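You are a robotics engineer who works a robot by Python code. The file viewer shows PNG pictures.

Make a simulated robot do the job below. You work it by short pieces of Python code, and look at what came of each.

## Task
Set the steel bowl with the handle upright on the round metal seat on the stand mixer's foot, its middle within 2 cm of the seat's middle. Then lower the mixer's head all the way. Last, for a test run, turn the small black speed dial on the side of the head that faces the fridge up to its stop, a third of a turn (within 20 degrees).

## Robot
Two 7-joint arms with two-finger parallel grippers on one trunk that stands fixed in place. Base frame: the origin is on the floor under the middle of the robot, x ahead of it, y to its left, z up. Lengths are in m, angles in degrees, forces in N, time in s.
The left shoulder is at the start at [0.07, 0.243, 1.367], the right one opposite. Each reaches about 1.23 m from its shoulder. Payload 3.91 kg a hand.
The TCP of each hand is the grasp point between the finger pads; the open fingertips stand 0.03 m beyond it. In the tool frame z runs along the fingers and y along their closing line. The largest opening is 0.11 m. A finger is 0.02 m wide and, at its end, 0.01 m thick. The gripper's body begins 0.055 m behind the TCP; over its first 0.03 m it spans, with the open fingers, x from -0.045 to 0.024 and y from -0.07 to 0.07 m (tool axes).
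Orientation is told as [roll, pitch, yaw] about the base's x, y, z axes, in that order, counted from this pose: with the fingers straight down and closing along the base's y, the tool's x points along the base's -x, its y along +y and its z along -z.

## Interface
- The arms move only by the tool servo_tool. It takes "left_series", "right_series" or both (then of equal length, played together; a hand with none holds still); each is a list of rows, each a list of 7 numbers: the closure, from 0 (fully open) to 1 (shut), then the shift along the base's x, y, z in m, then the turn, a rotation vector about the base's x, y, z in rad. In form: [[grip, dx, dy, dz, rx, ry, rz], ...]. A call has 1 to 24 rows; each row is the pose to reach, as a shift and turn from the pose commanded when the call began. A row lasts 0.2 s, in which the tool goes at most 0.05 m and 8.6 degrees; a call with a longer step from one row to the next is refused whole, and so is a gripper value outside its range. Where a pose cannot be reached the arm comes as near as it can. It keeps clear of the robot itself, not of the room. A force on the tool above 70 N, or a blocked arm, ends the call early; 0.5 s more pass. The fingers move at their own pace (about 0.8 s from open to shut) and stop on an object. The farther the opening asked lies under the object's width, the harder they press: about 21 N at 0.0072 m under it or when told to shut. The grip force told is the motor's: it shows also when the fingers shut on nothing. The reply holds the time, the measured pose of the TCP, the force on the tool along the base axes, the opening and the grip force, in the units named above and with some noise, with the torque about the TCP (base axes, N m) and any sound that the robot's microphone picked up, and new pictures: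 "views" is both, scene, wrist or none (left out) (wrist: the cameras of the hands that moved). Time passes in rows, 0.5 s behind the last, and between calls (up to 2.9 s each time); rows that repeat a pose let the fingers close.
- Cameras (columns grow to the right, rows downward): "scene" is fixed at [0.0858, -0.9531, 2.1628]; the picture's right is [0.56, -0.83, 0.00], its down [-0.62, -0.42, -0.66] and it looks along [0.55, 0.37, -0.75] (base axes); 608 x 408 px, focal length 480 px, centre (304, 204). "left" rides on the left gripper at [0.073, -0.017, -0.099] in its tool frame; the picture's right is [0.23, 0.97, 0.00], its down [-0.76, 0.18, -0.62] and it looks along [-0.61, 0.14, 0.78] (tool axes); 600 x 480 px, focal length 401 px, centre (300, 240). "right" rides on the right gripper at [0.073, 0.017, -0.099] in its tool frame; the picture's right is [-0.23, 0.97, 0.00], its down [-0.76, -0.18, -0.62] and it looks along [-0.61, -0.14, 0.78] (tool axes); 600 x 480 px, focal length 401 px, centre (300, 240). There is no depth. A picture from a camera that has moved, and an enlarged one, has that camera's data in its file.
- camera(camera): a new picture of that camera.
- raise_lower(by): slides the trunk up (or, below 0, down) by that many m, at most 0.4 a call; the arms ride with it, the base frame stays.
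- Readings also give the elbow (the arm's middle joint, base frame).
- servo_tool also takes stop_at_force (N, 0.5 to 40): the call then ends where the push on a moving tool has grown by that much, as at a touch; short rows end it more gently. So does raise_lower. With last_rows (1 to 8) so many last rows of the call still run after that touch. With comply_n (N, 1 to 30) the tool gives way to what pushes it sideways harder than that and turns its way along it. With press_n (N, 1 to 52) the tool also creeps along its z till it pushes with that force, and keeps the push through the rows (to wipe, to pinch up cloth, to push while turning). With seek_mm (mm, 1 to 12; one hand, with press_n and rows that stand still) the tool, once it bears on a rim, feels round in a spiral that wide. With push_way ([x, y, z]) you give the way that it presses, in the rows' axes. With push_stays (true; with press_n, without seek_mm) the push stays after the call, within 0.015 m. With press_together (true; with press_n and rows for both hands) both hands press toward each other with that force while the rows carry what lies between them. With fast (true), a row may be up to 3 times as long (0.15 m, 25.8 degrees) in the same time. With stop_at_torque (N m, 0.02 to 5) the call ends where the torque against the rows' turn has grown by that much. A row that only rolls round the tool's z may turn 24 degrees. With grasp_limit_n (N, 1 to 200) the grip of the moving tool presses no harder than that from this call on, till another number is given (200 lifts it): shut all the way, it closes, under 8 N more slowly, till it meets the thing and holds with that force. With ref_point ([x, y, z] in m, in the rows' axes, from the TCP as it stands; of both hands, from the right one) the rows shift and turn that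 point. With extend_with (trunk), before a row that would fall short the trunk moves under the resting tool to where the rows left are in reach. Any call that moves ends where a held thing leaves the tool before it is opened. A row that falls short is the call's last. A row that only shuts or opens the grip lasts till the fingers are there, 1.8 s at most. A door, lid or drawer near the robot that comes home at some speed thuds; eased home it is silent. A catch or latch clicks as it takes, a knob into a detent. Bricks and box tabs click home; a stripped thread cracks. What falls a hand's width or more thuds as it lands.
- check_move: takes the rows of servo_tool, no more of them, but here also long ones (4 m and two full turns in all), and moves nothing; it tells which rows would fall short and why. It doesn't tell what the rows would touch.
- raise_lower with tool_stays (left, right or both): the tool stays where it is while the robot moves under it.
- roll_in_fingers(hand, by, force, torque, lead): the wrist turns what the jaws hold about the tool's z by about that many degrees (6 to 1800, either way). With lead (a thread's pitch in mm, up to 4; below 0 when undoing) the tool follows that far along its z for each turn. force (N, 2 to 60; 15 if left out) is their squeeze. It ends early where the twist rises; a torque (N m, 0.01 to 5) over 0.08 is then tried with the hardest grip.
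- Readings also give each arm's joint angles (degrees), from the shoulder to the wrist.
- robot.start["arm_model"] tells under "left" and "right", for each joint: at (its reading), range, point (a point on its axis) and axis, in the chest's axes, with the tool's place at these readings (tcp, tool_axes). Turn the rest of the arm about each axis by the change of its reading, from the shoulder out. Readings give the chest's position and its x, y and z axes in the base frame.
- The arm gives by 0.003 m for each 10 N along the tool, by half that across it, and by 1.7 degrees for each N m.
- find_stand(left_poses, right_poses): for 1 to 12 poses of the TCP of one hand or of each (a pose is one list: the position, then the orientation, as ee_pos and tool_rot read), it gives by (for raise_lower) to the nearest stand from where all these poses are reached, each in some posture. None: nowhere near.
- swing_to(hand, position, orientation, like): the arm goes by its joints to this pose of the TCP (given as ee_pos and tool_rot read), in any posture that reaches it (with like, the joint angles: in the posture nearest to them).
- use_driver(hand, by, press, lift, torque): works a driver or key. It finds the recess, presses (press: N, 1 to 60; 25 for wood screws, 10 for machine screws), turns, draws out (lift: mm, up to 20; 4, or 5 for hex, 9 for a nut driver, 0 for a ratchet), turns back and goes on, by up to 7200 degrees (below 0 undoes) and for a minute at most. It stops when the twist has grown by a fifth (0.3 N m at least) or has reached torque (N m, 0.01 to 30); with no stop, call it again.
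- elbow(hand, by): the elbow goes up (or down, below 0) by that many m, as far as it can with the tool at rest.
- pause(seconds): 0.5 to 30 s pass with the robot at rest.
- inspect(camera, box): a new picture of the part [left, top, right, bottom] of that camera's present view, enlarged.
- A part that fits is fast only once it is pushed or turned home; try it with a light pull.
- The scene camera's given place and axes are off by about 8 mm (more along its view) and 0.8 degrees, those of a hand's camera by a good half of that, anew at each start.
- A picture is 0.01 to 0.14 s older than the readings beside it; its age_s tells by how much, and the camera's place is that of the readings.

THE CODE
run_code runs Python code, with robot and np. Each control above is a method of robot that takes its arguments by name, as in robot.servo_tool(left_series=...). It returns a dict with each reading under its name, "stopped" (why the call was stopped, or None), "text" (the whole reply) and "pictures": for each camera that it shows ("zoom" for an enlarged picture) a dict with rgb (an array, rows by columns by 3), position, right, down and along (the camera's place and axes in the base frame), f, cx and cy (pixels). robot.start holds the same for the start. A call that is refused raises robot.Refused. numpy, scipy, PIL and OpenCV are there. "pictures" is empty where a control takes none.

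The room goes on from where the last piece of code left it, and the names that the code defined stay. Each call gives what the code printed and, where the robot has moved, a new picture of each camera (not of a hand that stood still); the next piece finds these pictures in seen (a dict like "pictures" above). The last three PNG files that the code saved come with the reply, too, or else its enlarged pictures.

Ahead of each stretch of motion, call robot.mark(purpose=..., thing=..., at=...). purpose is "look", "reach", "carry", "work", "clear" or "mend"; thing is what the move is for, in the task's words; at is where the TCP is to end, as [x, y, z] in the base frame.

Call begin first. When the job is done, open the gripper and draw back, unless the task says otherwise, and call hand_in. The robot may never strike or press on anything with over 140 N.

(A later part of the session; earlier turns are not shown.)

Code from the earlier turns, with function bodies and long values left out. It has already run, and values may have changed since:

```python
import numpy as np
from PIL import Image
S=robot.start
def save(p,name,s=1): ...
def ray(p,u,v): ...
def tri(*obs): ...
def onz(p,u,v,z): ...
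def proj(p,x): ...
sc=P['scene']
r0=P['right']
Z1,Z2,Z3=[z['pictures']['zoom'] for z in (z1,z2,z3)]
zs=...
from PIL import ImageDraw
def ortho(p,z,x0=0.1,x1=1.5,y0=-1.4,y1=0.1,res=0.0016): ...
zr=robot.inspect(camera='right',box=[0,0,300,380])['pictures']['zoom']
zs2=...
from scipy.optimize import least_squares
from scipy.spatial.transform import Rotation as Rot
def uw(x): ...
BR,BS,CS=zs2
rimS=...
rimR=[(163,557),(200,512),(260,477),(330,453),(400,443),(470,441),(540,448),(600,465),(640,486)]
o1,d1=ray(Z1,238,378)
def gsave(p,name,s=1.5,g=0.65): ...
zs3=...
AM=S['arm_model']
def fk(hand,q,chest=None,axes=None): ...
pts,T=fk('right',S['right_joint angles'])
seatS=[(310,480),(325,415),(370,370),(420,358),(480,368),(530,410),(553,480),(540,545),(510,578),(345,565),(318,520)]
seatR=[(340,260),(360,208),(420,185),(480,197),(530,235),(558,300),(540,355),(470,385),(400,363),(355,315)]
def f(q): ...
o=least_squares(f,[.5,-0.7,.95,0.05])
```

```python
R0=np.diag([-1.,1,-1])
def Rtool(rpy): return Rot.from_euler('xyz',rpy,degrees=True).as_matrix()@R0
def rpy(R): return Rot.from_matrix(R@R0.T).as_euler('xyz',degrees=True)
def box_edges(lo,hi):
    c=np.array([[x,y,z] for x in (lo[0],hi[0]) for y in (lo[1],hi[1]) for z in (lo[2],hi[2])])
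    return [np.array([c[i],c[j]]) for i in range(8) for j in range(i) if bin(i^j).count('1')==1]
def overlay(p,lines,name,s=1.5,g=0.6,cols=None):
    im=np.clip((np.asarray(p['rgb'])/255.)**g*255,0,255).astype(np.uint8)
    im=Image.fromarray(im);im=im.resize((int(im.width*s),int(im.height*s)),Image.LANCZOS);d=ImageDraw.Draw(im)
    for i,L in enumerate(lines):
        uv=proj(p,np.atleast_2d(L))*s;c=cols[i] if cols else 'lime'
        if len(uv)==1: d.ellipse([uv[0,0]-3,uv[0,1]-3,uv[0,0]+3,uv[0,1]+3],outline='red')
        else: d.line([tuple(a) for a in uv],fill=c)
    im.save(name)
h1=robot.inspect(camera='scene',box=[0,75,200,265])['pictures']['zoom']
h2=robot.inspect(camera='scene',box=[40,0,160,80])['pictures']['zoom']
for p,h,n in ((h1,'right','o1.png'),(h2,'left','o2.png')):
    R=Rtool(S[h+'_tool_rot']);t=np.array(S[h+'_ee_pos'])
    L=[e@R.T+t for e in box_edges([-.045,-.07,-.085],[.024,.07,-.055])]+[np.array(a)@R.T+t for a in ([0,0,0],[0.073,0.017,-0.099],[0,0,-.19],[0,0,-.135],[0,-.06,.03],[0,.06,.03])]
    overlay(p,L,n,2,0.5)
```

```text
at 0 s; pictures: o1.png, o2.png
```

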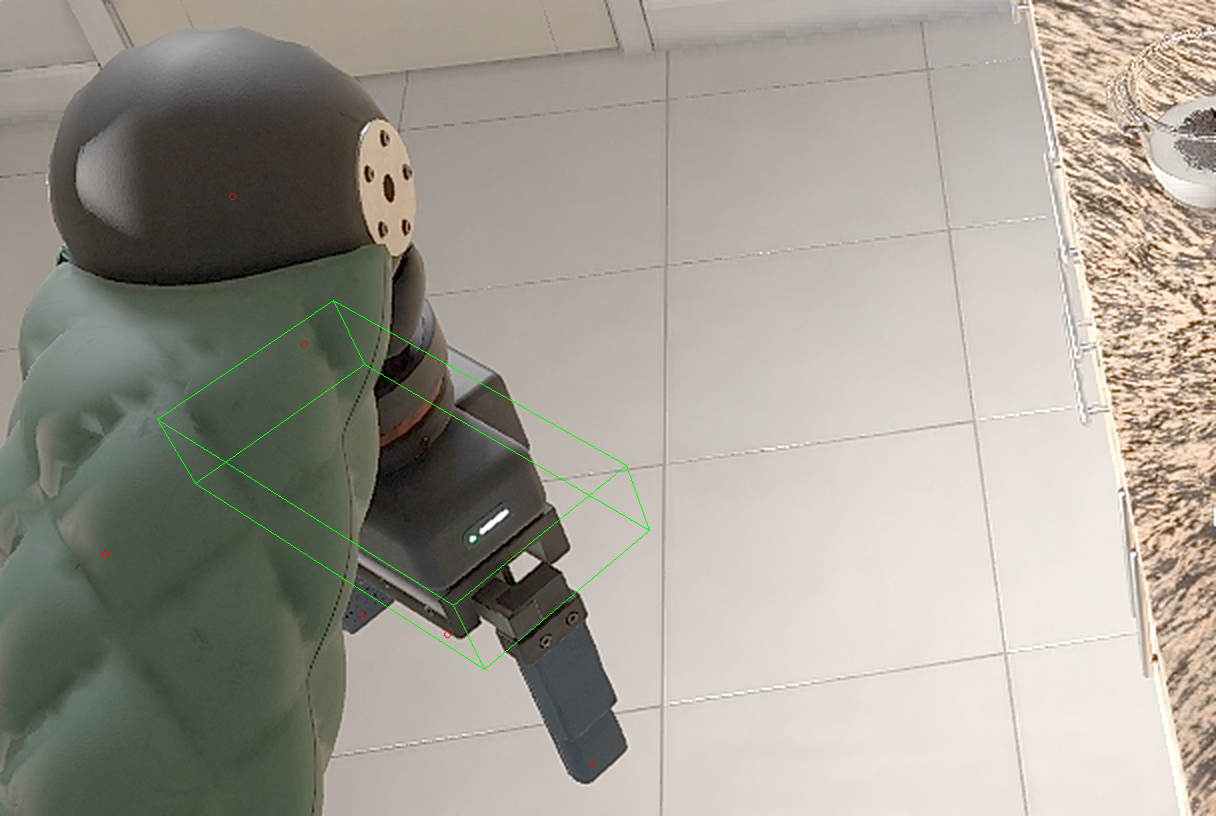

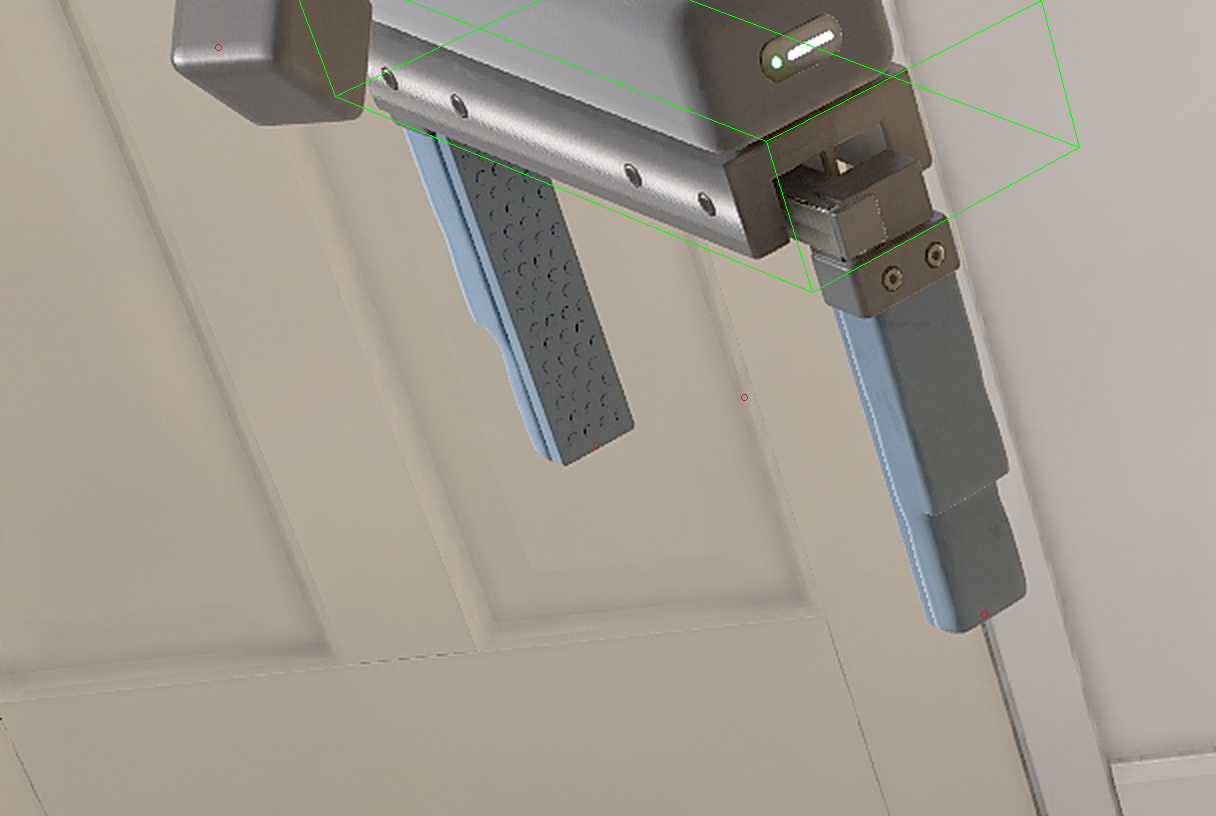

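```python
def dirv(a): a=np.radians(a);return np.array([np.cos(a),np.sin(a),0.])
ez=np.array([0,0,1.])
C=np.array([0.535,-0.7795,0.]);bv=dirv(-24.5);lv=dirv(65.5)
def M(b,l,z): return C+b*bv+l*lv+z*ez
def toM(x): x=np.array(x)-C;return np.stack([x@bv,x@lv,x@ez],-1)
bp=[M(-.058,0,1.194),M(-.030,.050,1.213),M(.015,.054,1.252),M(.035,0,1.268),M(.015,-.054,1.252),M(-.030,-.05,1.213),M(-.058,0,1.194)]
beat=np.concatenate([np.linspace(a,b,15) for a,b in zip(bp[:-1],bp[1:])])
def handboxes(w):
    return [([-.024,-.053,-.102],[.024,.053,-.055]),([-.045,-.022,-.125],[0,.022,-.065]),([.055,0,-.125],[.098,.036,-.085]),([0,-.005,-.13],[.08,.03,-.11]),([-.028,-.028,-.17],[.028,.028,-.1]),
      ([-.012,w/2,-.07],[.012,w/2+.016,.0]),([-.012,-w/2-.016,-.07],[.012,-w/2,.0]),([-.01,w/2,0],[.01,w/2+.01,.03]),([-.01,-w/2-.01,0],[.01,-w/2,.03])]
def handdist(t,R,w,pts,body=False):
    q=(pts-t)@R;ds=[]
    for lo,hi in handboxes(w)[:5 if body else 9]:
        ds.append(np.linalg.norm(np.maximum(0,np.maximum(np.array(lo)-q,q-np.array(hi))),axis=1).min())
    ds.append(np.linalg.norm(q-[0,0,-.19],axis=1).min()-.05)
    return np.array(ds)
def Rrim(phi,tilt,camtop):
    fw=-dirv(phi+90);t=np.radians(tilt);z=fw*np.sin(t)-ez*np.cos(t);x=fw*np.cos(t)+ez*np.sin(t)
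    if not camtop:x=-x
    return np.stack([x,np.cross(z,x),z],1)
for top in (0,1):
    print('camtop',top)
    for tilt in (25,35,45,55):
        print(tilt,[ (phi,round(handdist(C+.099*dirv(phi)+ez*1.095,Rrim(phi,tilt,top),.004,beat).min()-.005,3)) for phi in (20,35,50,65,80,95,110,125)])
lim=np.array(AM['right']['range'])
def ik(t,R,q0,chest=None,elb=None,w=0.002):
    def f(q):
        p,T=fk('right',q,chest)
        r=[p[7]-t,0.3*Rot.from_matrix(T@R.T).as_rotvec(),w*np.radians(q-q0)]
        if elb is not None: r.append(0.01*(p[3]-elb))
        return np.concatenate(r)
    o=least_squares(f,np.array(q0,float));p,T=fk('right',o.x,chest)
    return o.x,p,np.linalg.norm(p[7]-t)
B=np.array([1.0834,-0.7104,0])
q0=np.array(S['right_joint angles'])
from scipy.spatial.transform import Slerp
def follow(poses,q,n=10,chest=None):
    for (a,Ra),(b,Rb) in zip(poses[:-1],poses[1:]):
        sl=Slerp([0,1],Rot.from_matrix([Ra,Rb]))
        for s in np.linspace(0,1,n+1)[1:]:
            q,p,e=ik(a+(b-a)*s,sl(s).as_matrix(),q,chest)
        print(np.round(q),'elbow',p[3],'err',round(e,4))
    return q
for top in (0,1):
    follow([(np.array(S['right_ee_pos']),R0),(B+.099*dirv(100)+ez*1.045,Rrim(100,35,top)),(C+.099*dirv(40)+ez*1.09,Rrim(40,35,top))],q0)
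overlay(Z1,[np.array(bp)],'o1.png')
```

```text
camtop 0
25 [(20, np.float64(0.019)), (35, np.float64(0.022)), (50, np.float64(0.019)), (65, np.float64(0.012)), (80, np.float64(0.007)), (95, np.float64(0.002)), (110, np.float64(-0.002)), (125, np.float64(-0.005))]
35 [(20, np.float64(0.035)), (35, np.float64(0.025)), (50, np.float64(0.017)), (65, np.float64(0.013)), (80, np.float64(0.011)), (95, np.float64(0.007)), (110, np.float64(0.0)), (125, np.float64(0.003))]
45 [(20, np.float64(0.038)), (35, np.float64(0.029)), (50, np.float64(0.027)), (65, np.float64(0.025)), (80, np.float64(0.022)), (95, np.float64(0.016)), (110, np.float64(0.013)), (125, np.float64(0.019))]
55 [(20, np.float64(0.048)), (35, np.float64(0.043)), (50, np.float64(0.041)), (65, np.float64(0.039)), (80, np.float64(0.035)), (95, np.float64(0.028)), (110, np.float64(0.029)), (125, np.float64(0.028))]
camtop 1
25 [(20, np.float64(0.019)), (35, np.float64(0.019)), (50, np.float64(0.012)), (65, np.float64(0.007)), (80, np.float64(0.005)), (95, np.float64(0.002)), (110, np.float64(-0.002)), (125, np.float64(-0.005))]
35 [(20, np.float64(0.019)), (35, np.float64(0.01)), (50, np.float64(0.003)), (65, np.float64(0.004)), (80, np.float64(0.002)), (95, np.float64(-0.0)), (110, np.float64(0.0)), (125, np.float64(0.003))]
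45 [(20, np.float64(0.011)), (35, np.float64(0.004)), (50, np.float64(0.005)), (65, np.float64(0.006)), (80, np.float64(0.002)), (95, np.float64(-0.0)), (110, np.float64(0.006)), (125, np.float64(0.008))]
55 [(20, np.float64(0.015)), (35, np.float64(0.013)), (50, np.float64(0.01)), (65, np.float64(0.007)), (80, np.float64(0.003)), (95, np.float64(0.01)), (110, np.float64(0.013)), (125, np.float64(0.009))]
[ -86.  138.   52.   46.  -50.   34. -200.] elbow [ 0.492  -0.5815  1.3738] err 0.0
[ -49.  166.  -38.  115.  -27.  -18. -132.] elbow [ 0.4814 -0.3968  1.6832] err 0.0
[-78. 146.  22.  46.  -8.  29. -39.] elbow [ 0.5242 -0.5306  1.4272] err 0.0
[-40. 153. -30. 115.  17. -17.  -6.] elbow [ 0.4014 -0.5015  1.7081] err 0.0
at 0 s; pictures: o1.png
```

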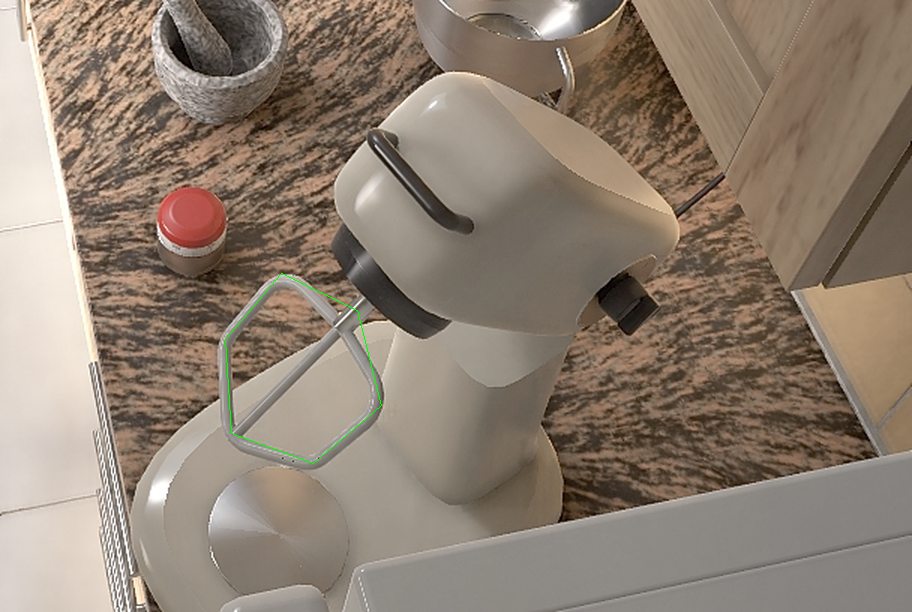

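```python
rng=np.random.default_rng(0)
def elbow_at(t,R,psi,dz=0):
    sh=np.array([0.0688,-0.2428,1.3671+dz]);w=t-0.19*R[:,2];d=np.linalg.norm(w-sh);n=(w-sh)/d
    a=(0.542**2-0.5006**2+d*d)/(2*d);h=np.sqrt(max(0,0.542**2-a*a))
    out=np.cross(n,ez);out/=np.linalg.norm(out);up=np.cross(out,n);ps=np.radians(psi)
    return sh+a*n+h*(np.cos(ps)*out+np.sin(ps)*up)
def wrap(q): return (q+180)%360-180
def postures(t,R,psis=(-90,-60,-30,0,30,60,90),dz=0,show=True):
    res=[];ch=np.array(S['chest position'])+dz*ez
    for psi in psis:
        e=elbow_at(t,R,psi,dz)
        def f(q):
            p,T=fk('right',q,ch);return np.concatenate([p[7]-t,0.3*Rot.from_matrix(T@R.T).as_rotvec(),0.1*(p[3]-e)])
        for k in range(10):
            o=least_squares(f,np.array([60,40,-90-psi,80,0,40,0.])+(k>0)*rng.normal(0,30,7))
            if o.cost<1e-5 and wrap(o.x)[3]>0:break
        q=wrap(o.x)
        for s in (0,1):
            for w in (0,1):
                a=q.copy()
                if s:a[0]+=180;a[1]=180-a[1];a[2]+=180
                if w:a[4]+=180;a[5]=-a[5];a[6]+=180
                a=wrap(a);m=np.minimum(a-lim[:,0],lim[:,1]-a).min()
                if m>0:
                    res.append((psi,a,m))
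                    if show:print('  psi',psi,np.round(a),'margin',round(m),'elb',np.round(e,2))
    return res
for top in (0,1):
    print('camtop',top,'pick');postures(B+.099*dirv(100)+ez*1.045,Rrim(100,38,top))
    print('place');postures(C+.099*dirv(40)+ez*1.09,Rrim(40,38,top))
def cur(r,h='right'): return np.array(r[h+'_ee_pos']),Rtool(r[h+'_tool_rot'])
t0,Rc=cur(S)
def row(g,t,R,t0,R0_): return [float(g)]+list(map(float,t-t0))+list(map(float,Rot.from_matrix(R@R0_.T).as_rotvec()))
for top in (0,1):
    R=Rrim(100,38,top);t=B+.099*dirv(100)+ez*1.045
    print(robot.check_move(right_series=[row(0,t-0.12*R[:,2],R,t0,Rc),row(0,t,R,t0,Rc),row(0,t+.1*ez,R,t0,Rc),row(0,C+.099*dirv(40)+ez*1.09,Rrim(40,38,top),t0,Rc)])['text'])
```

```text
camtop 0 pick
  psi -90 [ 54.  20.  14.  48.  21. -73. -34.] margin 42 elb [ 0.5  -0.43  1.1 ]
  psi -90 [  54.   20.   14.   48. -159.   73.  146.] margin 5 elb [ 0.5  -0.43  1.1 ]
  psi -60 [ 54.  31. -14.  48.  44. -66. -23.] margin 46 elb [ 0.47 -0.52  1.13]
  psi -60 [  54.   31.  -14.   48. -136.   66.  157.] margin 15 elb [ 0.47 -0.52  1.13]
  psi -30 [ 62.  42. -46.  48.  68. -56. -15.] margin 46 elb [ 0.45 -0.58  1.19]
  psi -30 [  62.   42.  -46.   48. -112.   56.  165.] margin 7 elb [ 0.45 -0.58  1.19]
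  psi 0 [ 76.  46. -84.  48.  93. -43. -12.] margin 46 elb [ 0.46 -0.61  1.28]
  psi 0 [ 76.  46. -84.  48. -87.  43. 168.] margin 4 elb [ 0.46 -0.61  1.28]
  psi 30 [  92.   44. -123.   48.  126.  -32.  -19.] margin 24 elb [ 0.48 -0.59  1.36]
  psi 30 [  92.   44. -123.   48.  -54.   32.  161.] margin 11 elb [ 0.48 -0.59  1.36]
place
  psi -90 [  19.   15.   37.  116.   -7. -102.    7.] margin 13 elb [ 0.26 -0.4   0.89]
  psi -60 [   5.   36.   25.  116.   13. -100.   34.] margin 15 elb [ 0.14 -0.57  0.94]
  psi -30 [ -8.  58.  17. 116.  30. -90.  58.] margin 25 elb [ 0.06 -0.71  1.09]
  psi -30 [  -8.   58.   17.  116. -150.   90. -122.] margin 14 elb [ 0.06 -0.71  1.09]
  psi 0 [-33.  82.  24. 116.  42. -75.  79.] margin 28 elb [ 0.06 -0.78  1.3 ]
  psi 0 [ -33.   82.   24.  116. -138.   75. -101.] margin 26 elb [ 0.06 -0.78  1.3 ]
  psi 30 [-11. 107. -16. 116.  48. -56. 100.] margin 28 elb [ 0.13 -0.76  1.5 ]
  psi 30 [ -11.  107.  -16.  116. -132.   56.  -80.] margin 28 elb [ 0.13 -0.76  1.5 ]
  psi 60 [ -27.  130.  -20.  116. -135.   36.  -55.] margin 17 elb [ 0.25 -0.67  1.65]
  psi 60 [-27. 130. -20. 116.  45. -36. 125.] margin 17 elb [ 0.25 -0.67  1.65]
camtop 1 pick
  psi -90 [  54.   20.   14.   48. -159.   73.  -34.] margin 5 elb [ 0.5  -0.43  1.1 ]
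  psi -90 [ 54.  20.  14.  48.  21. -73. 146.] margin 26 elb [ 0.5  -0.43  1.1 ]
  psi -60 [  54.   31.  -14.   48. -136.   66.  -23.] margin 28 elb [ 0.47 -0.52  1.13]
  psi -60 [ 54.  31. -14.  48.  44. -66. 157.] margin 15 elb [ 0.47 -0.52  1.13]
  psi -30 [  62.   42.  -46.   48. -112.   56.  -15.] margin 46 elb [ 0.45 -0.58  1.19]
  psi -30 [ 62.  42. -46.  48.  68. -56. 165.] margin 7 elb [ 0.45 -0.58  1.19]
  psi 0 [ 76.  46. -84.  48. -87.  43. -12.] margin 46 elb [ 0.46 -0.61  1.28]
  psi 0 [ 76.  46. -84.  48.  93. -43. 168.] margin 4 elb [ 0.46 -0.61  1.28]
  psi 30 [  92.   44. -123.   48.  -54.   32.  -19.] margin 24 elb [ 0.48 -0.59  1.36]
  psi 30 [  92.   44. -123.   48.  126.  -32.  161.] margin 11 elb [ 0.48 -0.59  1.36]
place
  psi -60 [   5.   36.   25.  116.   13. -100. -146.] margin 15 elb [ 0.14 -0.57  0.94]
  psi -30 [  -8.   58.   17.  116.   30.  -90. -122.] margin 25 elb [ 0.06 -0.71  1.09]
  psi -30 [  -8.   58.   17.  116. -150.   90.   58.] margin 14 elb [ 0.06 -0.71  1.09]
  psi 0 [ -33.   82.   24.  116.   42.  -75. -101.] margin 28 elb [ 0.06 -0.78  1.3 ]
  psi 0 [ -33.   82.   24.  116. -138.   75.   79.] margin 26 elb [ 0.06 -0.78  1.3 ]
  psi 30 [-11. 107. -16. 116.  48. -56. -80.] margin 28 elb [ 0.13 -0.76  1.5 ]
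  psi 30 [ -11.  107.  -16.  116. -132.   56.  100.] margin 28 elb [ 0.13 -0.76  1.5 ]
  psi 60 [-27. 130. -20. 116.  45. -36. -55.] margin 17 elb [ 0.25 -0.67  1.65]
  psi 60 [ -27.  130.  -20.  116. -135.   36.  125.] margin 17 elb [ 0.25 -0.67  1.65]
right hand would fall short: row 1, 2, 3, 4 (row 1: joint 1, 7 at its end (1 is at the shoulder); short by 0.082 m and 4.0 degrees; another posture of the arm reaches the last pose; with extend_with the robot looks for a place from which the rows are in reach)
right hand would fall short: row 2, 3, 4 (row 2: joint 1, 2 at its end (1 is at the shoulder); short by 0.064 m and 0.0 degrees; another posture of the arm reaches the last pose; with extend_with the robot looks for a place from which the rows are in reach)
at 0 s; pictures: scene
```

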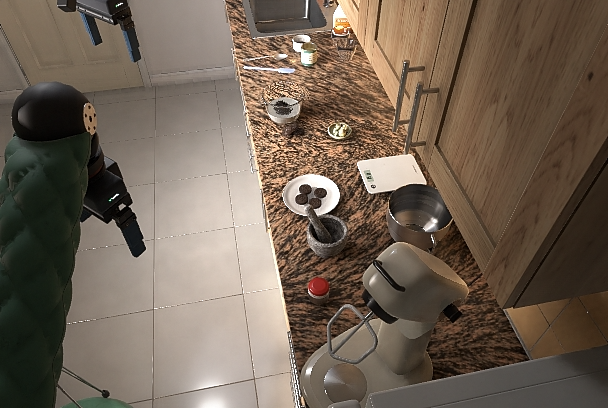

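```python
def Rside(tilt,lean,sgn):
    # fingers point down, tipped by tilt toward +b; lean: wrist toward the fridge; sgn=-1 camera toward the fridge
    t=np.radians(tilt);a=np.radians(lean);r=bv*np.sin(t)-ez*np.cos(t)
    z=r*np.cos(a)+lv*np.sin(a);x=sgn*(lv*np.cos(a)-r*np.sin(a))
    return np.stack([x,np.cross(z,x),z],1)
for sgn in (-1,1):
    print('=== sgn',sgn)
    print('handle open');postures(M(.05,0,1.41),Rside(38,0,sgn),(-60,-30,0,30))
    print('handle shut');postures(M(-.10,0,1.20),Rside(80,0,sgn),(-60,-30,0,30))
    for tl in (-20,20,50):
        R=Rside(tl,20,sgn);t=M(.086,-.085,1.22)-.02*R[:,2];print('dial',tl,'wrist uw',uw(t-.19*R[:,2]),'cam',uw(t+R@[.09,.017,-.1]));postures(t,R,(-90,-60,30,60,90))
```

```text
-60 [  23.   60.   31.  107.   49. -112.  -76.] margin 3 elb [ 0.2  -0.72  1.14]
  psi -30 [ 158.  102. -125.  107.   68.  -91.  -63.] margin 12 elb [ 0.06 -0.78  1.28]
  psi -30 [ 158.  102. -125.  107. -112.   91.  117.] margin 12 elb [ 0.06 -0.78  1.28]
  psi -30 [-22.  78.  55. 107.  68. -91. -63.] margin 24 elb [ 0.06 -0.78  1.28]
  psi -30 [ -22.   78.   55.  107. -112.   91.  117.] margin 24 elb [ 0.06 -0.78  1.28]
  psi 0 [ 52. 107. -40. 107. -96.  66. 123.] margin 37 elb [-0.02 -0.77  1.47]
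  psi 0 [ 52. 107. -40. 107.  84. -66. -57.] margin 37 elb [-0.02 -0.77  1.47]
  psi 30 [ 21. 126. -32. 107. 102. -42. -58.] margin 21 elb [-0.01 -0.69  1.66]
  psi 30 [ 21. 126. -32. 107. -78.  42. 122.] margin 21 elb [-0.01 -0.69  1.66]
handle shut
  psi -60 [-19.  24.  56. 133.  40. -54. -88.] margin 11 elb [-0.06 -0.49  0.9 ]
  psi -60 [ -19.   24.   56.  133. -140.   54.   92.] margin 11 elb [-0.06 -0.49  0.9 ]
  psi -30 [ 136.  141. -124.  133.   26.  -38.  -55.] margin 6 elb [-0.2  -0.61  1.07]
  psi -30 [ 136.  141. -124.  133. -154.   38.  125.] margin 6 elb [-0.2  -0.61  1.07]
  psi -30 [-44.  39.  56. 133.  26. -38. -55.] margin 11 elb [-0.2  -0.61  1.07]
  psi -30 [ -44.   39.   56.  133. -154.   38.  125.] margin 10 elb [-0.2  -0.61  1.07]
  psi 0 [ 102.  127. -114.  133.   -5.  -32.   -6.] margin 11 elb [-0.22 -0.69  1.29]
  psi 30 [ 56. 122. -89. 133. -32. -42.  39.] margin 11 elb [-0.14 -0.72  1.51]
  psi 30 [  56.  122.  -89.  133.  148.   42. -141.] margin 11 elb [-0.14 -0.72  1.51]
dial -20 wrist uw [-0.266   1.1282  1.4054] cam [-0.3358  1.0951  1.3029]
  psi 30 [-26. 109.   2.  64. -43.  96.  92.] margin 19 elb [ 0.18 -0.75  1.51]
  psi 30 [-26. 109.   2.  64. 137. -96. -88.] margin 19 elb [ 0.18 -0.75  1.51]
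  psi 60 [-31. 124. -20.  64. -18.  87.  78.] margin 23 elb [ 0.25 -0.7   1.6 ]
  psi 60 [ -31.  124.  -20.   64.  162.  -87. -102.] margin 2 elb [ 0.25 -0.7   1.6 ]
  psi 90 [138.  43. 143.  64.   8.  86.  62.] margin 4 elb [ 0.35 -0.63  1.63]
  psi 90 [-42. 137. -37.  64.   8.  86.  62.] margin 10 elb [ 0.35 -0.63  1.63]
dial 20 wrist uw [-0.3133  1.0018  1.4054] cam [-0.3555  1.0426  1.2912]
  psi -60 [  13.   57.   39.   87. -115.  111.   93.] margin 4 elb [ 0.16 -0.71  1.1 ]
  psi -60 [  13.   57.   39.   87.   65. -111.  -87.] margin 4 elb [ 0.16 -0.71  1.1 ]
  psi 30 [ 17. 113. -40.  87. -43.  51.  82.] margin 34 elb [ 0.04 -0.75  1.55]
  psi 30 [ 17. 113. -40.  87. 137. -51. -98.] margin 27 elb [ 0.04 -0.75  1.55]
  psi 60 [ -8. 128. -40.  87.  -4.  43.  55.] margin 19 elb [ 0.14 -0.68  1.67]
  psi 90 [152.  38. 131.  87.  38.  49.  26.] margin 16 elb [ 0.28 -0.6   1.72]
  psi 90 [ 152.   38.  131.   87. -142.  -49. -154.] margin 16 elb [ 0.28 -0.6   1.72]
  psi 90 [-28. 142. -49.  87.  38.  49.  26.] margin 5 elb [ 0.28 -0.6   1.72]
  psi 90 [ -28.  142.  -49.   87. -142.  -49. -154.] margin 5 elb [ 0.28 -0.6   1.72]
dial 50 wrist uw [-0.3426  0.9234  1.3468] cam [-0.3659  1.0147  1.2597]
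  psi -90 [  22.   36.   55.   98. -133.  103.   70.] margin 12 elb [ 0.25 -0.59  0.99]
  psi -90 [  22.   36.   55.   98.   47. -103. -110.] margin 12 elb [ 0.25 -0.59  0.99]
  psi -60 [ -1.  50.  50.  98.  67. -84. -97.] margin 31 elb [ 0.09 -0.67  1.04]
  psi -60 [  -1.   50.   50.   98. -113.   84.   83.] margin 31 elb [ 0.09 -0.67  1.04]
  psi 30 [  34.  115.  -60.   98.  150.  -18. -123.] margin 14 elb [-0.03 -0.75  1.54]
  psi 30 [ 34. 115. -60.  98. -30.  18.  57.] margin 32 elb [-0.03 -0.75  1.54]
  psi 60 [ -0. 128. -50.  98.  52.  24. -10.] margin 19 elb [ 0.09 -0.69  1.67]
  psi 60 [  -0.  128.  -50.   98. -128.  -24.  170.] margin 2 elb [ 0.09 -0.69  1.67]
  psi 90 [155.  39. 126.  98.  84.  46. -26.] margin 15 elb [ 0.26 -0.6   1.72]
  psi 90 [155.  39. 126.  98. -96. -46. 154.] margin 15 elb [ 0.26 -0.6   1.72]
  psi 90 [-25. 141. -54.  98.  84.  46. -26.] margin 6 elb [ 0.26 -0.6   1.72]
  psi 90 [-25. 141. -54.  98. -96. -46. 154.] margin 6 elb [ 0.26 -0.6   1.72]
=== sgn 1
handle open
  psi -60 [  23.   60.   31.  107. -131.  112.  -76.] margin 3 elb [ 0.2  -0.72  1.14]
  psi -60 [  23.   60.   31.  107.   49. -112.  104.] margin 3 elb [ 0.2  -0.72  1.14]
  psi -30 [ 158.  102. -125.  107. -112.   91.  -63.] margin 12 elb [ 0.06 -0.78  1.28]
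  psi -30 [ 158.  102. -125.  107.   68.  -91.  117.] margin 12 elb [ 0.06 -0.78  1.28]
  psi -30 [ -22.   78.   55.  107. -112.   91.  -63.] margin 24 elb [ 0.06 -0.78  1.28]
  psi -30 [-22.  78.  55. 107.  68. -91. 117.] margin 24 elb [ 0.06 -0.78  1.28]
  psi 0 [ 52. 107. -40. 107. -96.  66. -57.] margin 37 elb [-0.02 -0.77  1.47]
  psi 0 [ 52. 107. -40. 107.  84. -66. 123.] margin 37 elb [-0.02 -0.77  1.47]
  psi 30 [ 21. 126. -32. 107. -78.  42. -58.] margin 21 elb [-0.01 -0.69  1.66]
  psi 30 [ 21. 126. -32. 107. 102. -42. 122.] margin 21 elb [-0.01 -0.69  1.66]
handle shut
  psi -60 [ -19.   24.   56.  133. -140.   54.  -88.] margin 11 elb [-0.06 -0.49  0.9 ]
  psi -60 [-19.  24.  56. 133.  40. -54.  92.] margin 11 elb [-0.06 -0.49  0.9 ]
  psi -30 [ -44.   39.   56.  133. -154.   38.  -55.] margin 10 elb [-0.2  -0.61  1.07]
  psi -30 [-44.  39.  56. 133.  26. -38. 125.] margin 11 elb [-0.2  -0.61  1.07]
  psi -30 [ 136.  141. -124.  133. -154.   38.  -55.] margin 6 elb [-0.2  -0.61  1.07]
  psi -30 [ 136.  141. -124.  133.   26.  -38.  125.] margin 6 elb [-0.2  -0.61  1.07]
  psi 30 [  56.  122.  -89.  133.  -32.  -42. -141.] margin 11 elb [-0.14 -0.72  1.51]
  psi 30 [ 56. 122. -89. 133. 148.  42.  39.] margin 11 elb [-0.14 -0.72  1.51]
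dial -20 wrist uw [-0.266   1.1282  1.4054] cam [-0.1588  1.0855  1.3491]
  psi 30 [-26. 109.   2.  64. -43.  96. -88.] margin 19 elb [ 0.18 -0.75  1.51]
  psi 30 [-26. 109.   2.  64. 137. -96.  92.] margin 19 elb [ 0.18 -0.75  1.51]
  psi 60 [ -31.  124.  -19.   64.  -18.   87. -102.] margin 23 elb [ 0.25 -0.7   1.6 ]
  psi 60 [-31. 124. -19.  64. 162. -87.  78.] margin 2 elb [ 0.25 -0.7   1.6 ]
  psi 90 [ 138.   43.  143.   64.    8.   86. -118.] margin 4 elb [ 0.35 -0.63  1.63]
  psi 90 [ -42.  137.  -37.   64.    8.   86. -118.] margin 10 elb [ 0.35 -0.63  1.63]
dial 20 wrist uw [-0.3133  1.0018  1.4054] cam [-0.1932  0.9936  1.3607]
  psi -60 [  13.   57.   39.   87. -115.  111.  -87.] margin 4 elb [ 0.16 -0.71  1.1 ]
  psi -60 [  13.   57.   39.   87.   65. -111.   93.] margin 4 elb [ 0.16 -0.71  1.1 ]
  psi 30 [ 17. 113. -40.  87. -43.  51. -98.] margin 34 elb [ 0.04 -0.75  1.55]
  psi 30 [ 17. 113. -40.  87. 137. -51.  82.] margin 27 elb [ 0.04 -0.75  1.55]
  psi 60 [  -9.  128.  -40.   87.   -3.   43. -125.] margin 19 elb [ 0.14 -0.68  1.67]
  psi 90 [ 152.   38.  131.   87. -142.  -49.   26.] margin 16 elb [ 0.28 -0.6   1.72]
  psi 90 [ 152.   38.  131.   87.   38.   49. -154.] margin 16 elb [ 0.28 -0.6   1.72]
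  psi 90 [ -28.  142.  -49.   87. -142.  -49.   26.] margin 5 elb [ 0.28 -0.6   1.72]
  psi 90 [ -28.  142.  -49.   87.   38.   49. -154.] margin 5 elb [ 0.28 -0.6   1.72]
dial 50 wrist uw [-0.3426  0.9234  1.3468] cam [-0.2163  0.9318  1.3253]
  psi -90 [  22.   36.   55.   98.   47. -103.   70.] margin 12 elb [ 0.25 -0.59  0.99]
  psi -90 [  22.   36.   55.   98. -133.  103. -110.] margin 12 elb [ 0.25 -0.59  0.99]
  psi -60 [  -1.   50.   50.   98. -113.   84.  -97.] margin 31 elb [ 0.09 -0.67  1.04]
  psi -60 [ -1.  50.  50.  98.  67. -84.  83.] margin 31 elb [ 0.09 -0.67  1.04]
  psi 30 [  34.  115.  -60.   98.  -30.   18. -123.] margin 32 elb [-0.03 -0.75  1.54]
  psi 30 [ 34. 115. -60.  98. 150. -18.  57.] margin 14 elb [-0.03 -0.75  1.54]
  psi 60 [  -0.  128.  -50.   98. -128.  -24.  -10.] margin 19 elb [ 0.09 -0.69  1.67]
  psi 60 [ -0. 128. -50.  98.  52.  24. 170.] margin 2 elb [ 0.09 -0.69  1.67]
  psi 90 [155.  39. 126.  98. -96. -46. -26.] margin 15 elb [ 0.26 -0.6   1.72]
  psi 90 [155.  39. 126.  98.  84.  46. 154.] margin 15 elb [ 0.26 -0.6   1.72]
  psi 90 [-25. 141. -54.  98. -96. -46. -26.] margin 6 elb [ 0.26 -0.6   1.72]
  psi 90 [-25. 141. -54.  98.  84.  46. 154.] margin 6 elb [ 0.26 -0.6   1.72]
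at 0 s; pictures: none, as the robot has not moved
```

```python
def boxd(p,lo,hi): return np.linalg.norm(np.maximum(0,np.maximum(np.array(lo)-p,p-np.array(hi))),axis=-1)
def armspheres(p,T,w=0.11):
    s=[(x,.065) for x in np.linspace(p[1],p[3],8)]+[(x,.055) for x in np.linspace(p[3],p[5],10)[:-1]]+[(p[5],.05)]
    for lo,hi in handboxes(w):
        for e in box_edges(lo,hi):
            for x in np.linspace(e[0],e[1],3): s.append((T@x+p[7],0))
    return np.array([a for a,b in s]),np.array([b for a,b in s])
pl,Tl=fk('left',S['left_joint angles']);LS=armspheres(pl,Tl)
def clear(p,T,w=0.11):
    c,r=armspheres(p,T,w);U=uw(c);m=toM(c)
    return dict(fridge=min((boxd(U,[-1,.80,0],[-.377,1.45,1.455])-r).min(),(boxd(U,[-1,.74,0],[-.40,1.45,1.4])-r).min()),cab=(boxd(U,[-.29,1.09,1.46],[1.5,1.5,2.3])-r).min(),
      counter=(boxd(U,[-.29,.81,0],[2,1.5,.91])-r).min(),head=(boxd(m,[-.06,-.07,1.19],[.27,.07,1.43])-r).min(),mortar=(boxd(c,[.82,-.56,.9],[.95,-.41,1.075])-r).min(),
      left=(np.linalg.norm(c[:,None]-LS[0][None],axis=2)-r[:,None]-LS[1][None]).min())
def swingtest(qa,qb,chest=None):
    pa=fk('right',qa,chest)[0][7];pb=fk('right',qb,chest)[0][7];n=(pb-pa)/np.linalg.norm(pb-pa);dev=0;mn={};tr=[]
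    for s in np.linspace(0,1,21):
        p,T=fk('right',qa+(qb-qa)*s,chest);dev=max(dev,np.linalg.norm(np.cross(p[7]-pa,n)));tr.append(p[7])
        for k,v in clear(p,T).items(): mn[k]=round(float(min(mn.get(k,9),v)),3)
    return round(dev,3),mn,np.array(tr)
for top in (0,1):
  for tp in ([.88,-.56,1.24],[.75,-.52,1.3]):
    R=Rrim(100,38,top);print(top,tp)
    for psi,q,m in postures(np.array(tp),R,(-30,0,20),show=False):
        d,mn,tr=swingtest(q0,q);print(psi,np.round(q),d,mn,tr[10])
```

```text
0 [0.88, -0.56, 1.24]
-30 [ 50.  59. -31.  92.  65. -76.   8.] 0.318 {'fridge': -0.01, 'cab': 0.0, 'counter': 0.245, 'head': -0.044, 'mortar': 0.135, 'left': 0.245} [ 0.6187 -0.54    1.7529]
-30 [  50.   59.  -31.   92. -115.   76. -172.] 0.125 {'fridge': -0.01, 'cab': 0.088, 'counter': 0.245, 'head': -0.044, 'mortar': 0.135, 'left': 0.355} [ 0.5808 -0.6152  1.4909]
0 [ 93.  70. -92.  92.  82. -54.  16.] 0.255 {'fridge': -0.018, 'cab': 0.0, 'counter': 0.3, 'head': -0.05, 'mortar': 0.135, 'left': 0.282} [ 0.6178 -0.5588  1.6799]
0 [  93.   70.  -92.   92.  -98.   54. -164.] 0.119 {'fridge': -0.018, 'cab': 0.101, 'counter': 0.3, 'head': -0.05, 'mortar': 0.135, 'left': 0.355} [ 0.5804 -0.6233  1.4389]
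20 [ 126.   64. -137.   92.   95.  -39.   16.] 0.201 {'fridge': -0.014, 'cab': 0.044, 'counter': 0.3, 'head': -0.036, 'mortar': 0.135, 'left': 0.299} [ 0.6379 -0.536   1.6207]
20 [ 126.   64. -137.   92.  -85.   39. -164.] 0.093 {'fridge': -0.014, 'cab': 0.106, 'counter': 0.289, 'head': -0.036, 'mortar': 0.127, 'left': 0.355} [ 0.6131 -0.5795  1.3876]
20 [-54. 116.  43.  92.  95. -39.  16.] 0.331 {'fridge': 0.058, 'cab': 0.024, 'counter': 0.3, 'head': -0.015, 'mortar': 0.135, 'left': 0.103} [ 0.6612 -0.3242  1.7086]
20 [ -54.  116.   43.   92.  -85.   39. -164.] 0.117 {'fridge': 0.058, 'cab': 0.101, 'counter': 0.3, 'head': -0.015, 'mortar': 0.135, 'left': 0.239} [ 0.6439 -0.4758  1.5254]
0 [0.75, -0.52, 1.3]
-30 [ 39.  66. -16. 112.  68. -83.  18.] 0.284 {'fridge': -0.004, 'cab': 0.078, 'counter': 0.264, 'head': 0.021, 'mortar': 0.202, 'left': 0.211} [ 0.5687 -0.4467  1.7505]
-30 [  39.   66.  -16.  112. -112.   83. -162.] 0.076 {'fridge': -0.004, 'cab': 0.175, 'counter': 0.264, 'head': 0.021, 'mortar': 0.202, 'left': 0.347} [ 0.525  -0.5542  1.4913]
0 [ 116.   80. -110.  112.   81.  -59.   25.] 0.217 {'fridge': -0.003, 'cab': 0.094, 'counter': 0.36, 'head': 0.021, 'mortar': 0.202, 'left': 0.28} [ 0.5501 -0.5037  1.6761]
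0 [ 116.   80. -110.  112.  -99.   59. -155.] 0.105 {'fridge': -0.003, 'cab': 0.181, 'counter': 0.36, 'head': 0.021, 'mortar': 0.202, 'left': 0.355} [ 0.5126 -0.5872  1.436 ]
0 [-64. 100.  70. 112.  81. -59.  25.] 0.328 {'fridge': -0.003, 'cab': 0.127, 'counter': 0.36, 'head': 0.023, 'mortar': 0.202, 'left': 0.067} [ 0.5983 -0.2674  1.7052]
0 [ -64.  100.   70.  112.  -99.   59. -155.] 0.096 {'fridge': -0.003, 'cab': 0.181, 'counter': 0.36, 'head': 0.023, 'mortar': 0.202, 'left': 0.211} [ 0.5846 -0.4295  1.5064]
20 [-23. 112.  19. 112.  90. -42.  27.] 0.278 {'fridge': 0.102, 'cab': 0.127, 'counter': 0.36, 'head': 0.048, 'mortar': 0.202, 'left': 0.114} [ 0.5813 -0.3156  1.6827]
20 [ -23.  112.   19.  112.  -90.   42. -153.] 0.066 {'fridge': 0.102, 'cab': 0.18, 'counter': 0.36, 'head': 0.048, 'mortar': 0.202, 'left': 0.258} [ 0.567  -0.4779  1.5058]
1 [0.88, -0.56, 1.24]
-30 [  50.   59.  -31.   92. -115.   76.    8.] 0.125 {'fridge': -0.01, 'cab': 0.063, 'counter': 0.244, 'head': -0.044, 'mortar': 0.135, 'left': 0.353} [ 0.5807 -0.6151  1.4909]
-30 [  50.   59.  -31.   92.   65.  -76. -172.] 0.317 {'fridge': -0.01, 'cab': 0.0, 'counter': 0.244, 'head': -0.044, 'mortar': 0.135, 'left': 0.26} [ 0.6187 -0.54    1.7529]
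0 [ 93.  70. -92.  92. -98.  54.  16.] 0.119 {'fridge': -0.018, 'cab': 0.071, 'counter': 0.3, 'head': -0.05, 'mortar': 0.135, 'left': 0.355} [ 0.5803 -0.6233  1.4389]
0 [  93.   70.  -92.   92.   82.  -54. -164.] 0.255 {'fridge': -0.018, 'cab': 0.0, 'counter': 0.3, 'head': -0.05, 'mortar': 0.135, 'left': 0.292} [ 0.6177 -0.5588  1.6798]
20 [ 126.   64. -137.   92.  -85.   39.   16.] 0.093 {'fridge': -0.014, 'cab': 0.074, 'counter': 0.297, 'head': -0.036, 'mortar': 0.133, 'left': 0.355} [ 0.6131 -0.5794  1.3876]
20 [ 126.   64. -137.   92.   95.  -39. -164.] 0.201 {'fridge': -0.014, 'cab': 0.031, 'counter': 0.3, 'head': -0.036, 'mortar': 0.135, 'left': 0.302} [ 0.6378 -0.536   1.6206]
20 [-54. 116.  43.  92. -85.  39.  16.] 0.117 {'fridge': 0.058, 'cab': 0.07, 'counter': 0.3, 'head': -0.015, 'mortar': 0.135, 'left': 0.211} [ 0.6438 -0.4758  1.5254]
20 [ -54.  116.   43.   92.   95.  -39. -164.] 0.331 {'fridge': 0.058, 'cab': 0.023, 'counter': 0.3, 'head': -0.015, 'mortar': 0.135, 'left': 0.11} [ 0.6612 -0.3243  1.7085]
1 [0.75, -0.52, 1.3]
-30 [  39.   66.  -16.  112. -112.   83.   18.] 0.076 {'fridge': -0.004, 'cab': 0.152, 'counter': 0.264, 'head': 0.021, 'mortar': 0.202, 'left': 0.316} [ 0.525  -0.554   1.4913]
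-30 [  39.   66.  -16.  112.   68.  -83. -162.] 0.284 {'fridge': -0.004, 'cab': 0.077, 'counter': 0.264, 'head': 0.021, 'mortar': 0.202, 'left': 0.21} [ 0.5688 -0.4466  1.7504]
0 [ 116.   80. -110.  112.  -99.   59.   25.] 0.105 {'fridge': -0.002, 'cab': 0.152, 'counter': 0.36, 'head': 0.021, 'mortar': 0.202, 'left': 0.355} [ 0.5125 -0.5871  1.436 ]
0 [ 116.   80. -110.  112.   81.  -59. -155.] 0.217 {'fridge': -0.002, 'cab': 0.094, 'counter': 0.36, 'head': 0.021, 'mortar': 0.202, 'left': 0.28} [ 0.5501 -0.5037  1.676 ]
0 [-64. 100.  70. 112. -99.  59.  25.] 0.096 {'fridge': -0.003, 'cab': 0.152, 'counter': 0.36, 'head': 0.023, 'mortar': 0.202, 'left': 0.175} [ 0.5845 -0.4295  1.5063]
0 [ -64.  100.   70.  112.   81.  -59. -155.] 0.328 {'fridge': -0.003, 'cab': 0.129, 'counter': 0.36, 'head': 0.023, 'mortar': 0.202, 'left': 0.062} [ 0.5982 -0.2674  1.7051]
20 [-23. 112.  19. 112. -90.  42.  27.] 0.066 {'fridge': 0.102, 'cab': 0.152, 'counter': 0.36, 'head': 0.048, 'mortar': 0.202, 'left': 0.226} [ 0.5669 -0.4779  1.5058]
20 [ -23.  112.   19.  112.   90.  -42. -153.] 0.278 {'fridge': 0.102, 'cab': 0.13, 'counter': 0.36, 'head': 0.048, 'mortar': 0.202, 'left': 0.118} [ 0.5812 -0.3157  1.6826]
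at 0 s; pictures: none, as the robot has not moved
```

```python
HINGE=np.array([.195,1.155]);TH=51.5
def headd(m,th):
    a=np.radians(th);db=m[...,0]-HINGE[0];dz=m[...,2]-HINGE[1]
    q=np.stack([db*np.cos(a)-dz*np.sin(a),m[...,1],db*np.sin(a)+dz*np.cos(a)],-1)
    return np.minimum(boxd(q,[-.285,-.07,-.005],[.04,.07,.125]),boxd(q,[-.2,-.06,-.185],[-.19,.06,0]))
def clear(p,T,w=0.11,th=None):
    c,r=armspheres(p,T,w);U=uw(c);m=toM(c)
    d=dict(fridge=min((boxd(U,[-1,.80,0],[-.377,1.45,1.455])-r).min(),(boxd(U,[-1,.74,0],[-.40,1.45,1.4])-r).min()),cab=(boxd(U,[-.29,1.09,1.46],[1.5,1.5,2.3])-r).min(),
      counter=(boxd(U,[-.29,.81,0],[2,1.5,.91])-r).min(),head=(headd(m,TH if th is None else th)-r).min(),mortar=(boxd(c,[.82,-.56,.9],[.95,-.41,1.075])-r).min(),
      left=(np.linalg.norm(c[:,None]-LS[0][None],axis=2)-r[:,None]-LS[1][None]).min())
    return {k:round(float(v),3) for k,v in d.items()}
for nm,t,R in (('pre',np.array([.98,-.62,1.15]),Rrim(95,38,0)),('pick',B+.099*dirv(95)+ez*1.045,Rrim(95,38,0)),('mid',np.array([.8,-.55,1.2]),Rrim(65,38,0)),('place',C+.099*dirv(40)+ez*1.09,Rrim(40,38,0))):
    print(nm)
    for psi,q,m in postures(t,R,(-80,-60,-45,-30,0),show=False):
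        if q[5]<0 and abs(q[2])<100: print(psi,np.round(q),clear(*fk('right',q),w=0.01))
for tp in ([.62,-.46,1.3],[.75,-.5,1.28]):
  for tl in (65,85):
    R=Rrim(90,tl,0);print(tl,tp)
    for psi,q,m in postures(np.array(tp),R,(-70,-50),show=False):
        if q[5]<0: d,mn,tr=swingtest(q0,q);print(psi,np.round(q),d,mn,tr[10])
```

```text
pre
-80 [ 47.  25.   9.  72.  26. -87. -20.] {'fridge': 0.317, 'cab': 0.114, 'counter': 0.151, 'head': 0.138, 'mortar': 0.074, 'left': 0.355}
-60 [ 47.  37.  -7.  72.  41. -80. -10.] {'fridge': 0.227, 'cab': 0.114, 'counter': 0.156, 'head': 0.074, 'mortar': 0.074, 'left': 0.355}
-45 [ 50.  45. -22.  72.  52. -74.  -3.] {'fridge': 0.171, 'cab': 0.114, 'counter': 0.184, 'head': 0.024, 'mortar': 0.074, 'left': 0.355}
-30 [ 56.  52. -39.  72.  62. -66.   2.] {'fridge': 0.127, 'cab': 0.114, 'counter': 0.21, 'head': -0.005, 'mortar': 0.074, 'left': 0.355}
0 [ 83.  60. -86.  72.  82. -49.   9.] {'fridge': 0.09, 'cab': 0.114, 'counter': 0.21, 'head': 0.017, 'mortar': 0.074, 'left': 0.355}
pick
-80 [ 54.  23.   4.  47.  26. -69. -25.] {'fridge': 0.358, 'cab': 0.215, 'counter': 0.105, 'head': 0.179, 'mortar': 0.027, 'left': 0.355}
-60 [ 55.  31. -15.  47.  41. -65. -17.] {'fridge': 0.301, 'cab': 0.215, 'counter': 0.105, 'head': 0.129, 'mortar': 0.027, 'left': 0.355}
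-45 [ 58.  36. -30.  47.  52. -60. -12.] {'fridge': 0.266, 'cab': 0.215, 'counter': 0.105, 'head': 0.091, 'mortar': 0.027, 'left': 0.355}
-30 [ 62.  41. -47.  47.  64. -55.  -8.] {'fridge': 0.239, 'cab': 0.211, 'counter': 0.105, 'head': 0.059, 'mortar': 0.027, 'left': 0.355}
0 [ 77.  45. -84.  47.  88. -43.  -4.] {'fridge': 0.219, 'cab': 0.198, 'counter': 0.105, 'head': 0.058, 'mortar': 0.027, 'left': 0.355}
mid
-80 [  33.   21.   12.  107.    6. -107.   10.] {'fridge': 0.322, 'cab': 0.214, 'counter': 0.168, 'head': 0.173, 'mortar': 0.095, 'left': 0.355}
-60 [  31.   36.    1.  107.   22. -103.   27.] {'fridge': 0.193, 'cab': 0.214, 'counter': 0.143, 'head': 0.107, 'mortar': 0.095, 'left': 0.355}
-45 [ 33.  48. -10. 107.  32. -97.  38.] {'fridge': 0.111, 'cab': 0.214, 'counter': 0.158, 'head': 0.063, 'mortar': 0.095, 'left': 0.355}
-30 [ 38.  59. -24. 107.  41. -90.  48.] {'fridge': 0.048, 'cab': 0.214, 'counter': 0.213, 'head': 0.046, 'mortar': 0.095, 'left': 0.355}
0 [ 87.  73. -88. 107.  55. -71.  65.] {'fridge': -0.006, 'cab': 0.214, 'counter': 0.26, 'head': 0.08, 'mortar': 0.095, 'left': 0.355}
place
-80 [  14.   21.   33.  116.    0. -102.   16.] {'fridge': 0.238, 'cab': 0.297, 'counter': 0.15, 'head': 0.031, 'mortar': 0.221, 'left': 0.355}
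-60 [   5.   36.   25.  116.   13. -100.   34.] {'fridge': 0.164, 'cab': 0.297, 'counter': 0.15, 'head': 0.02, 'mortar': 0.221, 'left': 0.355}
-45 [ -2.  47.  21. 116.  22. -96.  46.] {'fridge': 0.111, 'cab': 0.297, 'counter': 0.15, 'head': 0.013, 'mortar': 0.221, 'left': 0.355}
-30 [ -8.  58.  17. 116.  30. -90.  58.] {'fridge': 0.071, 'cab': 0.297, 'counter': 0.15, 'head': 0.01, 'mortar': 0.221, 'left': 0.355}
0 [-33.  82.  24. 116.  42. -75.  79.] {'fridge': 0.025, 'cab': 0.297, 'counter': 0.15, 'head': 0.016, 'mortar': 0.221, 'left': 0.355}
65 [0.62, -0.46, 1.3]
-70 [ 16.  30.  21. 139.  35. -93.  10.] 0.232 {'fridge': 0.013, 'cab': 0.23, 'counter': 0.165, 'head': 0.153, 'mortar': 0.27, 'left': 0.178} [ 0.4829 -0.3516  1.7169]
-50 [  9.  47.  17. 139.  40. -81.  25.] 0.232 {'fridge': 0.026, 'cab': 0.242, 'counter': 0.201, 'head': 0.168, 'mortar': 0.27, 'left': 0.151} [ 0.496  -0.3219  1.6802]
85 [0.62, -0.46, 1.3]
-70 [  7.  26.  24. 140.  31. -66.   6.] 0.204 {'fridge': 0.02, 'cab': 0.253, 'counter': 0.182, 'head': 0.163, 'mortar': 0.273, 'left': 0.165} [ 0.4685 -0.327   1.6666]
-50 [ -1.  42.  20. 140.  27. -57.  25.] 0.206 {'fridge': 0.032, 'cab': 0.267, 'counter': 0.229, 'head': 0.173, 'mortar': 0.273, 'left': 0.136} [ 0.484  -0.3017  1.6235]
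65 [0.75, -0.5, 1.28]
-70 [ 23.  30.  15. 122.  32. -83.   5.] 0.258 {'fridge': 0.007, 'cab': 0.116, 'counter': 0.154, 'head': 0.096, 'mortar': 0.189, 'left': 0.196} [ 0.5296 -0.4117  1.7381]
-50 [ 20.  46.   6. 122.  37. -73.  20.] 0.244 {'fridge': 0.014, 'cab': 0.127, 'counter': 0.167, 'head': 0.092, 'mortar': 0.189, 'left': 0.179} [ 0.5445 -0.3857  1.7033]
85 [0.75, -0.5, 1.28]
-70 [ 16.  27.  17. 123.  30. -58.   2.] 0.219 {'fridge': 0.012, 'cab': 0.138, 'counter': 0.165, 'head': 0.099, 'mortar': 0.197, 'left': 0.186} [ 0.5154 -0.3841  1.6929]
-50 [ 11.  44.   9. 123.  27. -49.  22.] 0.207 {'fridge': 0.022, 'cab': 0.151, 'counter': 0.188, 'head': 0.097, 'mortar': 0.197, 'left': 0.168} [ 0.5329 -0.3611  1.6511]
at 0 s; pictures: none, as the robot has not moved
```

```python
def onu(p,u_,v_,u):
    o,d=ray(p,u_,v_);o=uw(o);d=uw(d);return o+d*(u-o[0])/d[0]
print('door corner',onu(zr,125/2,190/2,-.385),onu(zr,122/2,238/2,-.377))
print('handle root/top',uw(onz(zr,112/2,115/2,1.02)),uw(onz(zr,107/2,45/2,1.04)))
print('door top sc',uw(onz(Z1,148,404,1.45)),uw(onz(Z1,210,393,1.45)))
from scipy.optimize import minimize
def fastclear(p,T):
    c=np.concatenate([np.linspace(p[3],p[5],10),np.linspace(p[5],p[7]+.03*T[:,2],4)]);r=np.array([.058]*10+[.06,.08,.08,.06]);U=uw(c)
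    return min((boxd(U,[-1,.80,0],[-.377,1.45,1.455])-r).min(),(boxd(U,[-1,.745,0],[-.41,1.45,1.4])-r).min()),(np.linalg.norm(c[:,None]-LS[0][None,::3],axis=2)-r[:,None]-LS[1][None,::3]).min()
pre=np.array([.98,-.62,1.15]);qpre=np.array([47,30,0,72,33,-83,-15.])
def ev(q):
    ps=[fk('right',q0+(q-q0)*s) for s in np.linspace(0,1,13)];tr=np.array([p[7] for p,T in ps]);n=tr[-1]-tr[0];n/=np.linalg.norm(n)
    dev=np.linalg.norm(np.cross(tr-tr[0],n),axis=1).max();cl=np.array([fastclear(*a) for a in ps]).min(0)
    L=np.linalg.norm(np.diff(tr,axis=0),axis=1).sum()+np.linalg.norm(tr[-1]-pre)
    return dev,cl,L,tr[-1],ps[-1][1]
def cost(q):
    dev,cl,L,t,T=ev(q)
    return L+0.1*np.linalg.norm(np.radians(q-qpre))+20*max(0,dev-.17)+20*max(0,.07-cl[0])+20*max(0,.09-cl[1])+.02*max(0,q[5]+25)+.02*max(0,q[1]-50)+.02*max(0,q[3]-132)+.02*max(0,10-q[4])
o=minimize(cost,np.array([10,40,15,120,27,-35,10.]),method='Nelder-Mead',options=dict(maxfev=900,initial_simplex=np.array([10,40,15,120,27,-35,10.])+np.vstack([np.zeros(7),10*np.eye(7)])))
print(np.round(o.x),ev(o.x));print(swingtest(q0,o.x))
```

```text
door corner [-0.385   0.8369  1.0601] [-0.377   0.8623  1.071 ]
handle root/top [-0.4152  0.8158  1.02  ] [-0.4173  0.7671  1.04  ]
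door top sc [-0.3815  0.8156  1.45  ] [-0.3825  0.8581  1.45  ]
[ -5.  50.  12. 132.  11. -25.  22.] (np.float64(0.1699997264365708), array([0.0419, 0.1021]), np.float64(1.0278009643904364), array([ 0.6669, -0.453 ,  1.288 ]), array([[ 0.2397, -0.0724,  0.9682],
       [-0.3291,  0.9321,  0.1512],
       [-0.9134, -0.3549,  0.1996]]))
(np.float64(0.171), {'fridge': 0.037, 'cab': 0.262, 'counter': 0.247, 'head': 0.132, 'mortar': 0.226, 'left': 0.145}, array([[ 0.2866, -0.4509,  1.6191],
       [ 0.3164, -0.4311,  1.6017],
       [ 0.343 , -0.41  ,  1.5871],
       [ 0.3668, -0.3887,  1.5758],
       [ 0.3883, -0.3684,  1.5677],
       [ 0.4082, -0.3501,  1.5626],
       [ 0.4272, -0.3347,  1.5599],
       [ 0.4459, -0.3229,  1.5589],
       [ 0.4649, -0.3152,  1.5588],
       [ 0.4844, -0.3119,  1.5583],
       [ 0.5048, -0.3131,  1.5565],
       [ 0.526 , -0.3186,  1.5522],
       [ 0.5477, -0.3281,  1.5443],
       [ 0.5697, -0.3409,  1.5319],
       [ 0.5912, -0.3563,  1.5141],
       [ 0.6116, -0.3735,  1.4906],
       [ 0.63  , -0.3915,  1.4611],
       [ 0.6456, -0.4094,  1.4255],
       [ 0.6575, -0.4262,  1.3844],
       [ 0.6648, -0.441 ,  1.3382],
       [ 0.6669, -0.453 ,  1.288 ]]))
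at 0 s; pictures: none, as the robot has not moved
```

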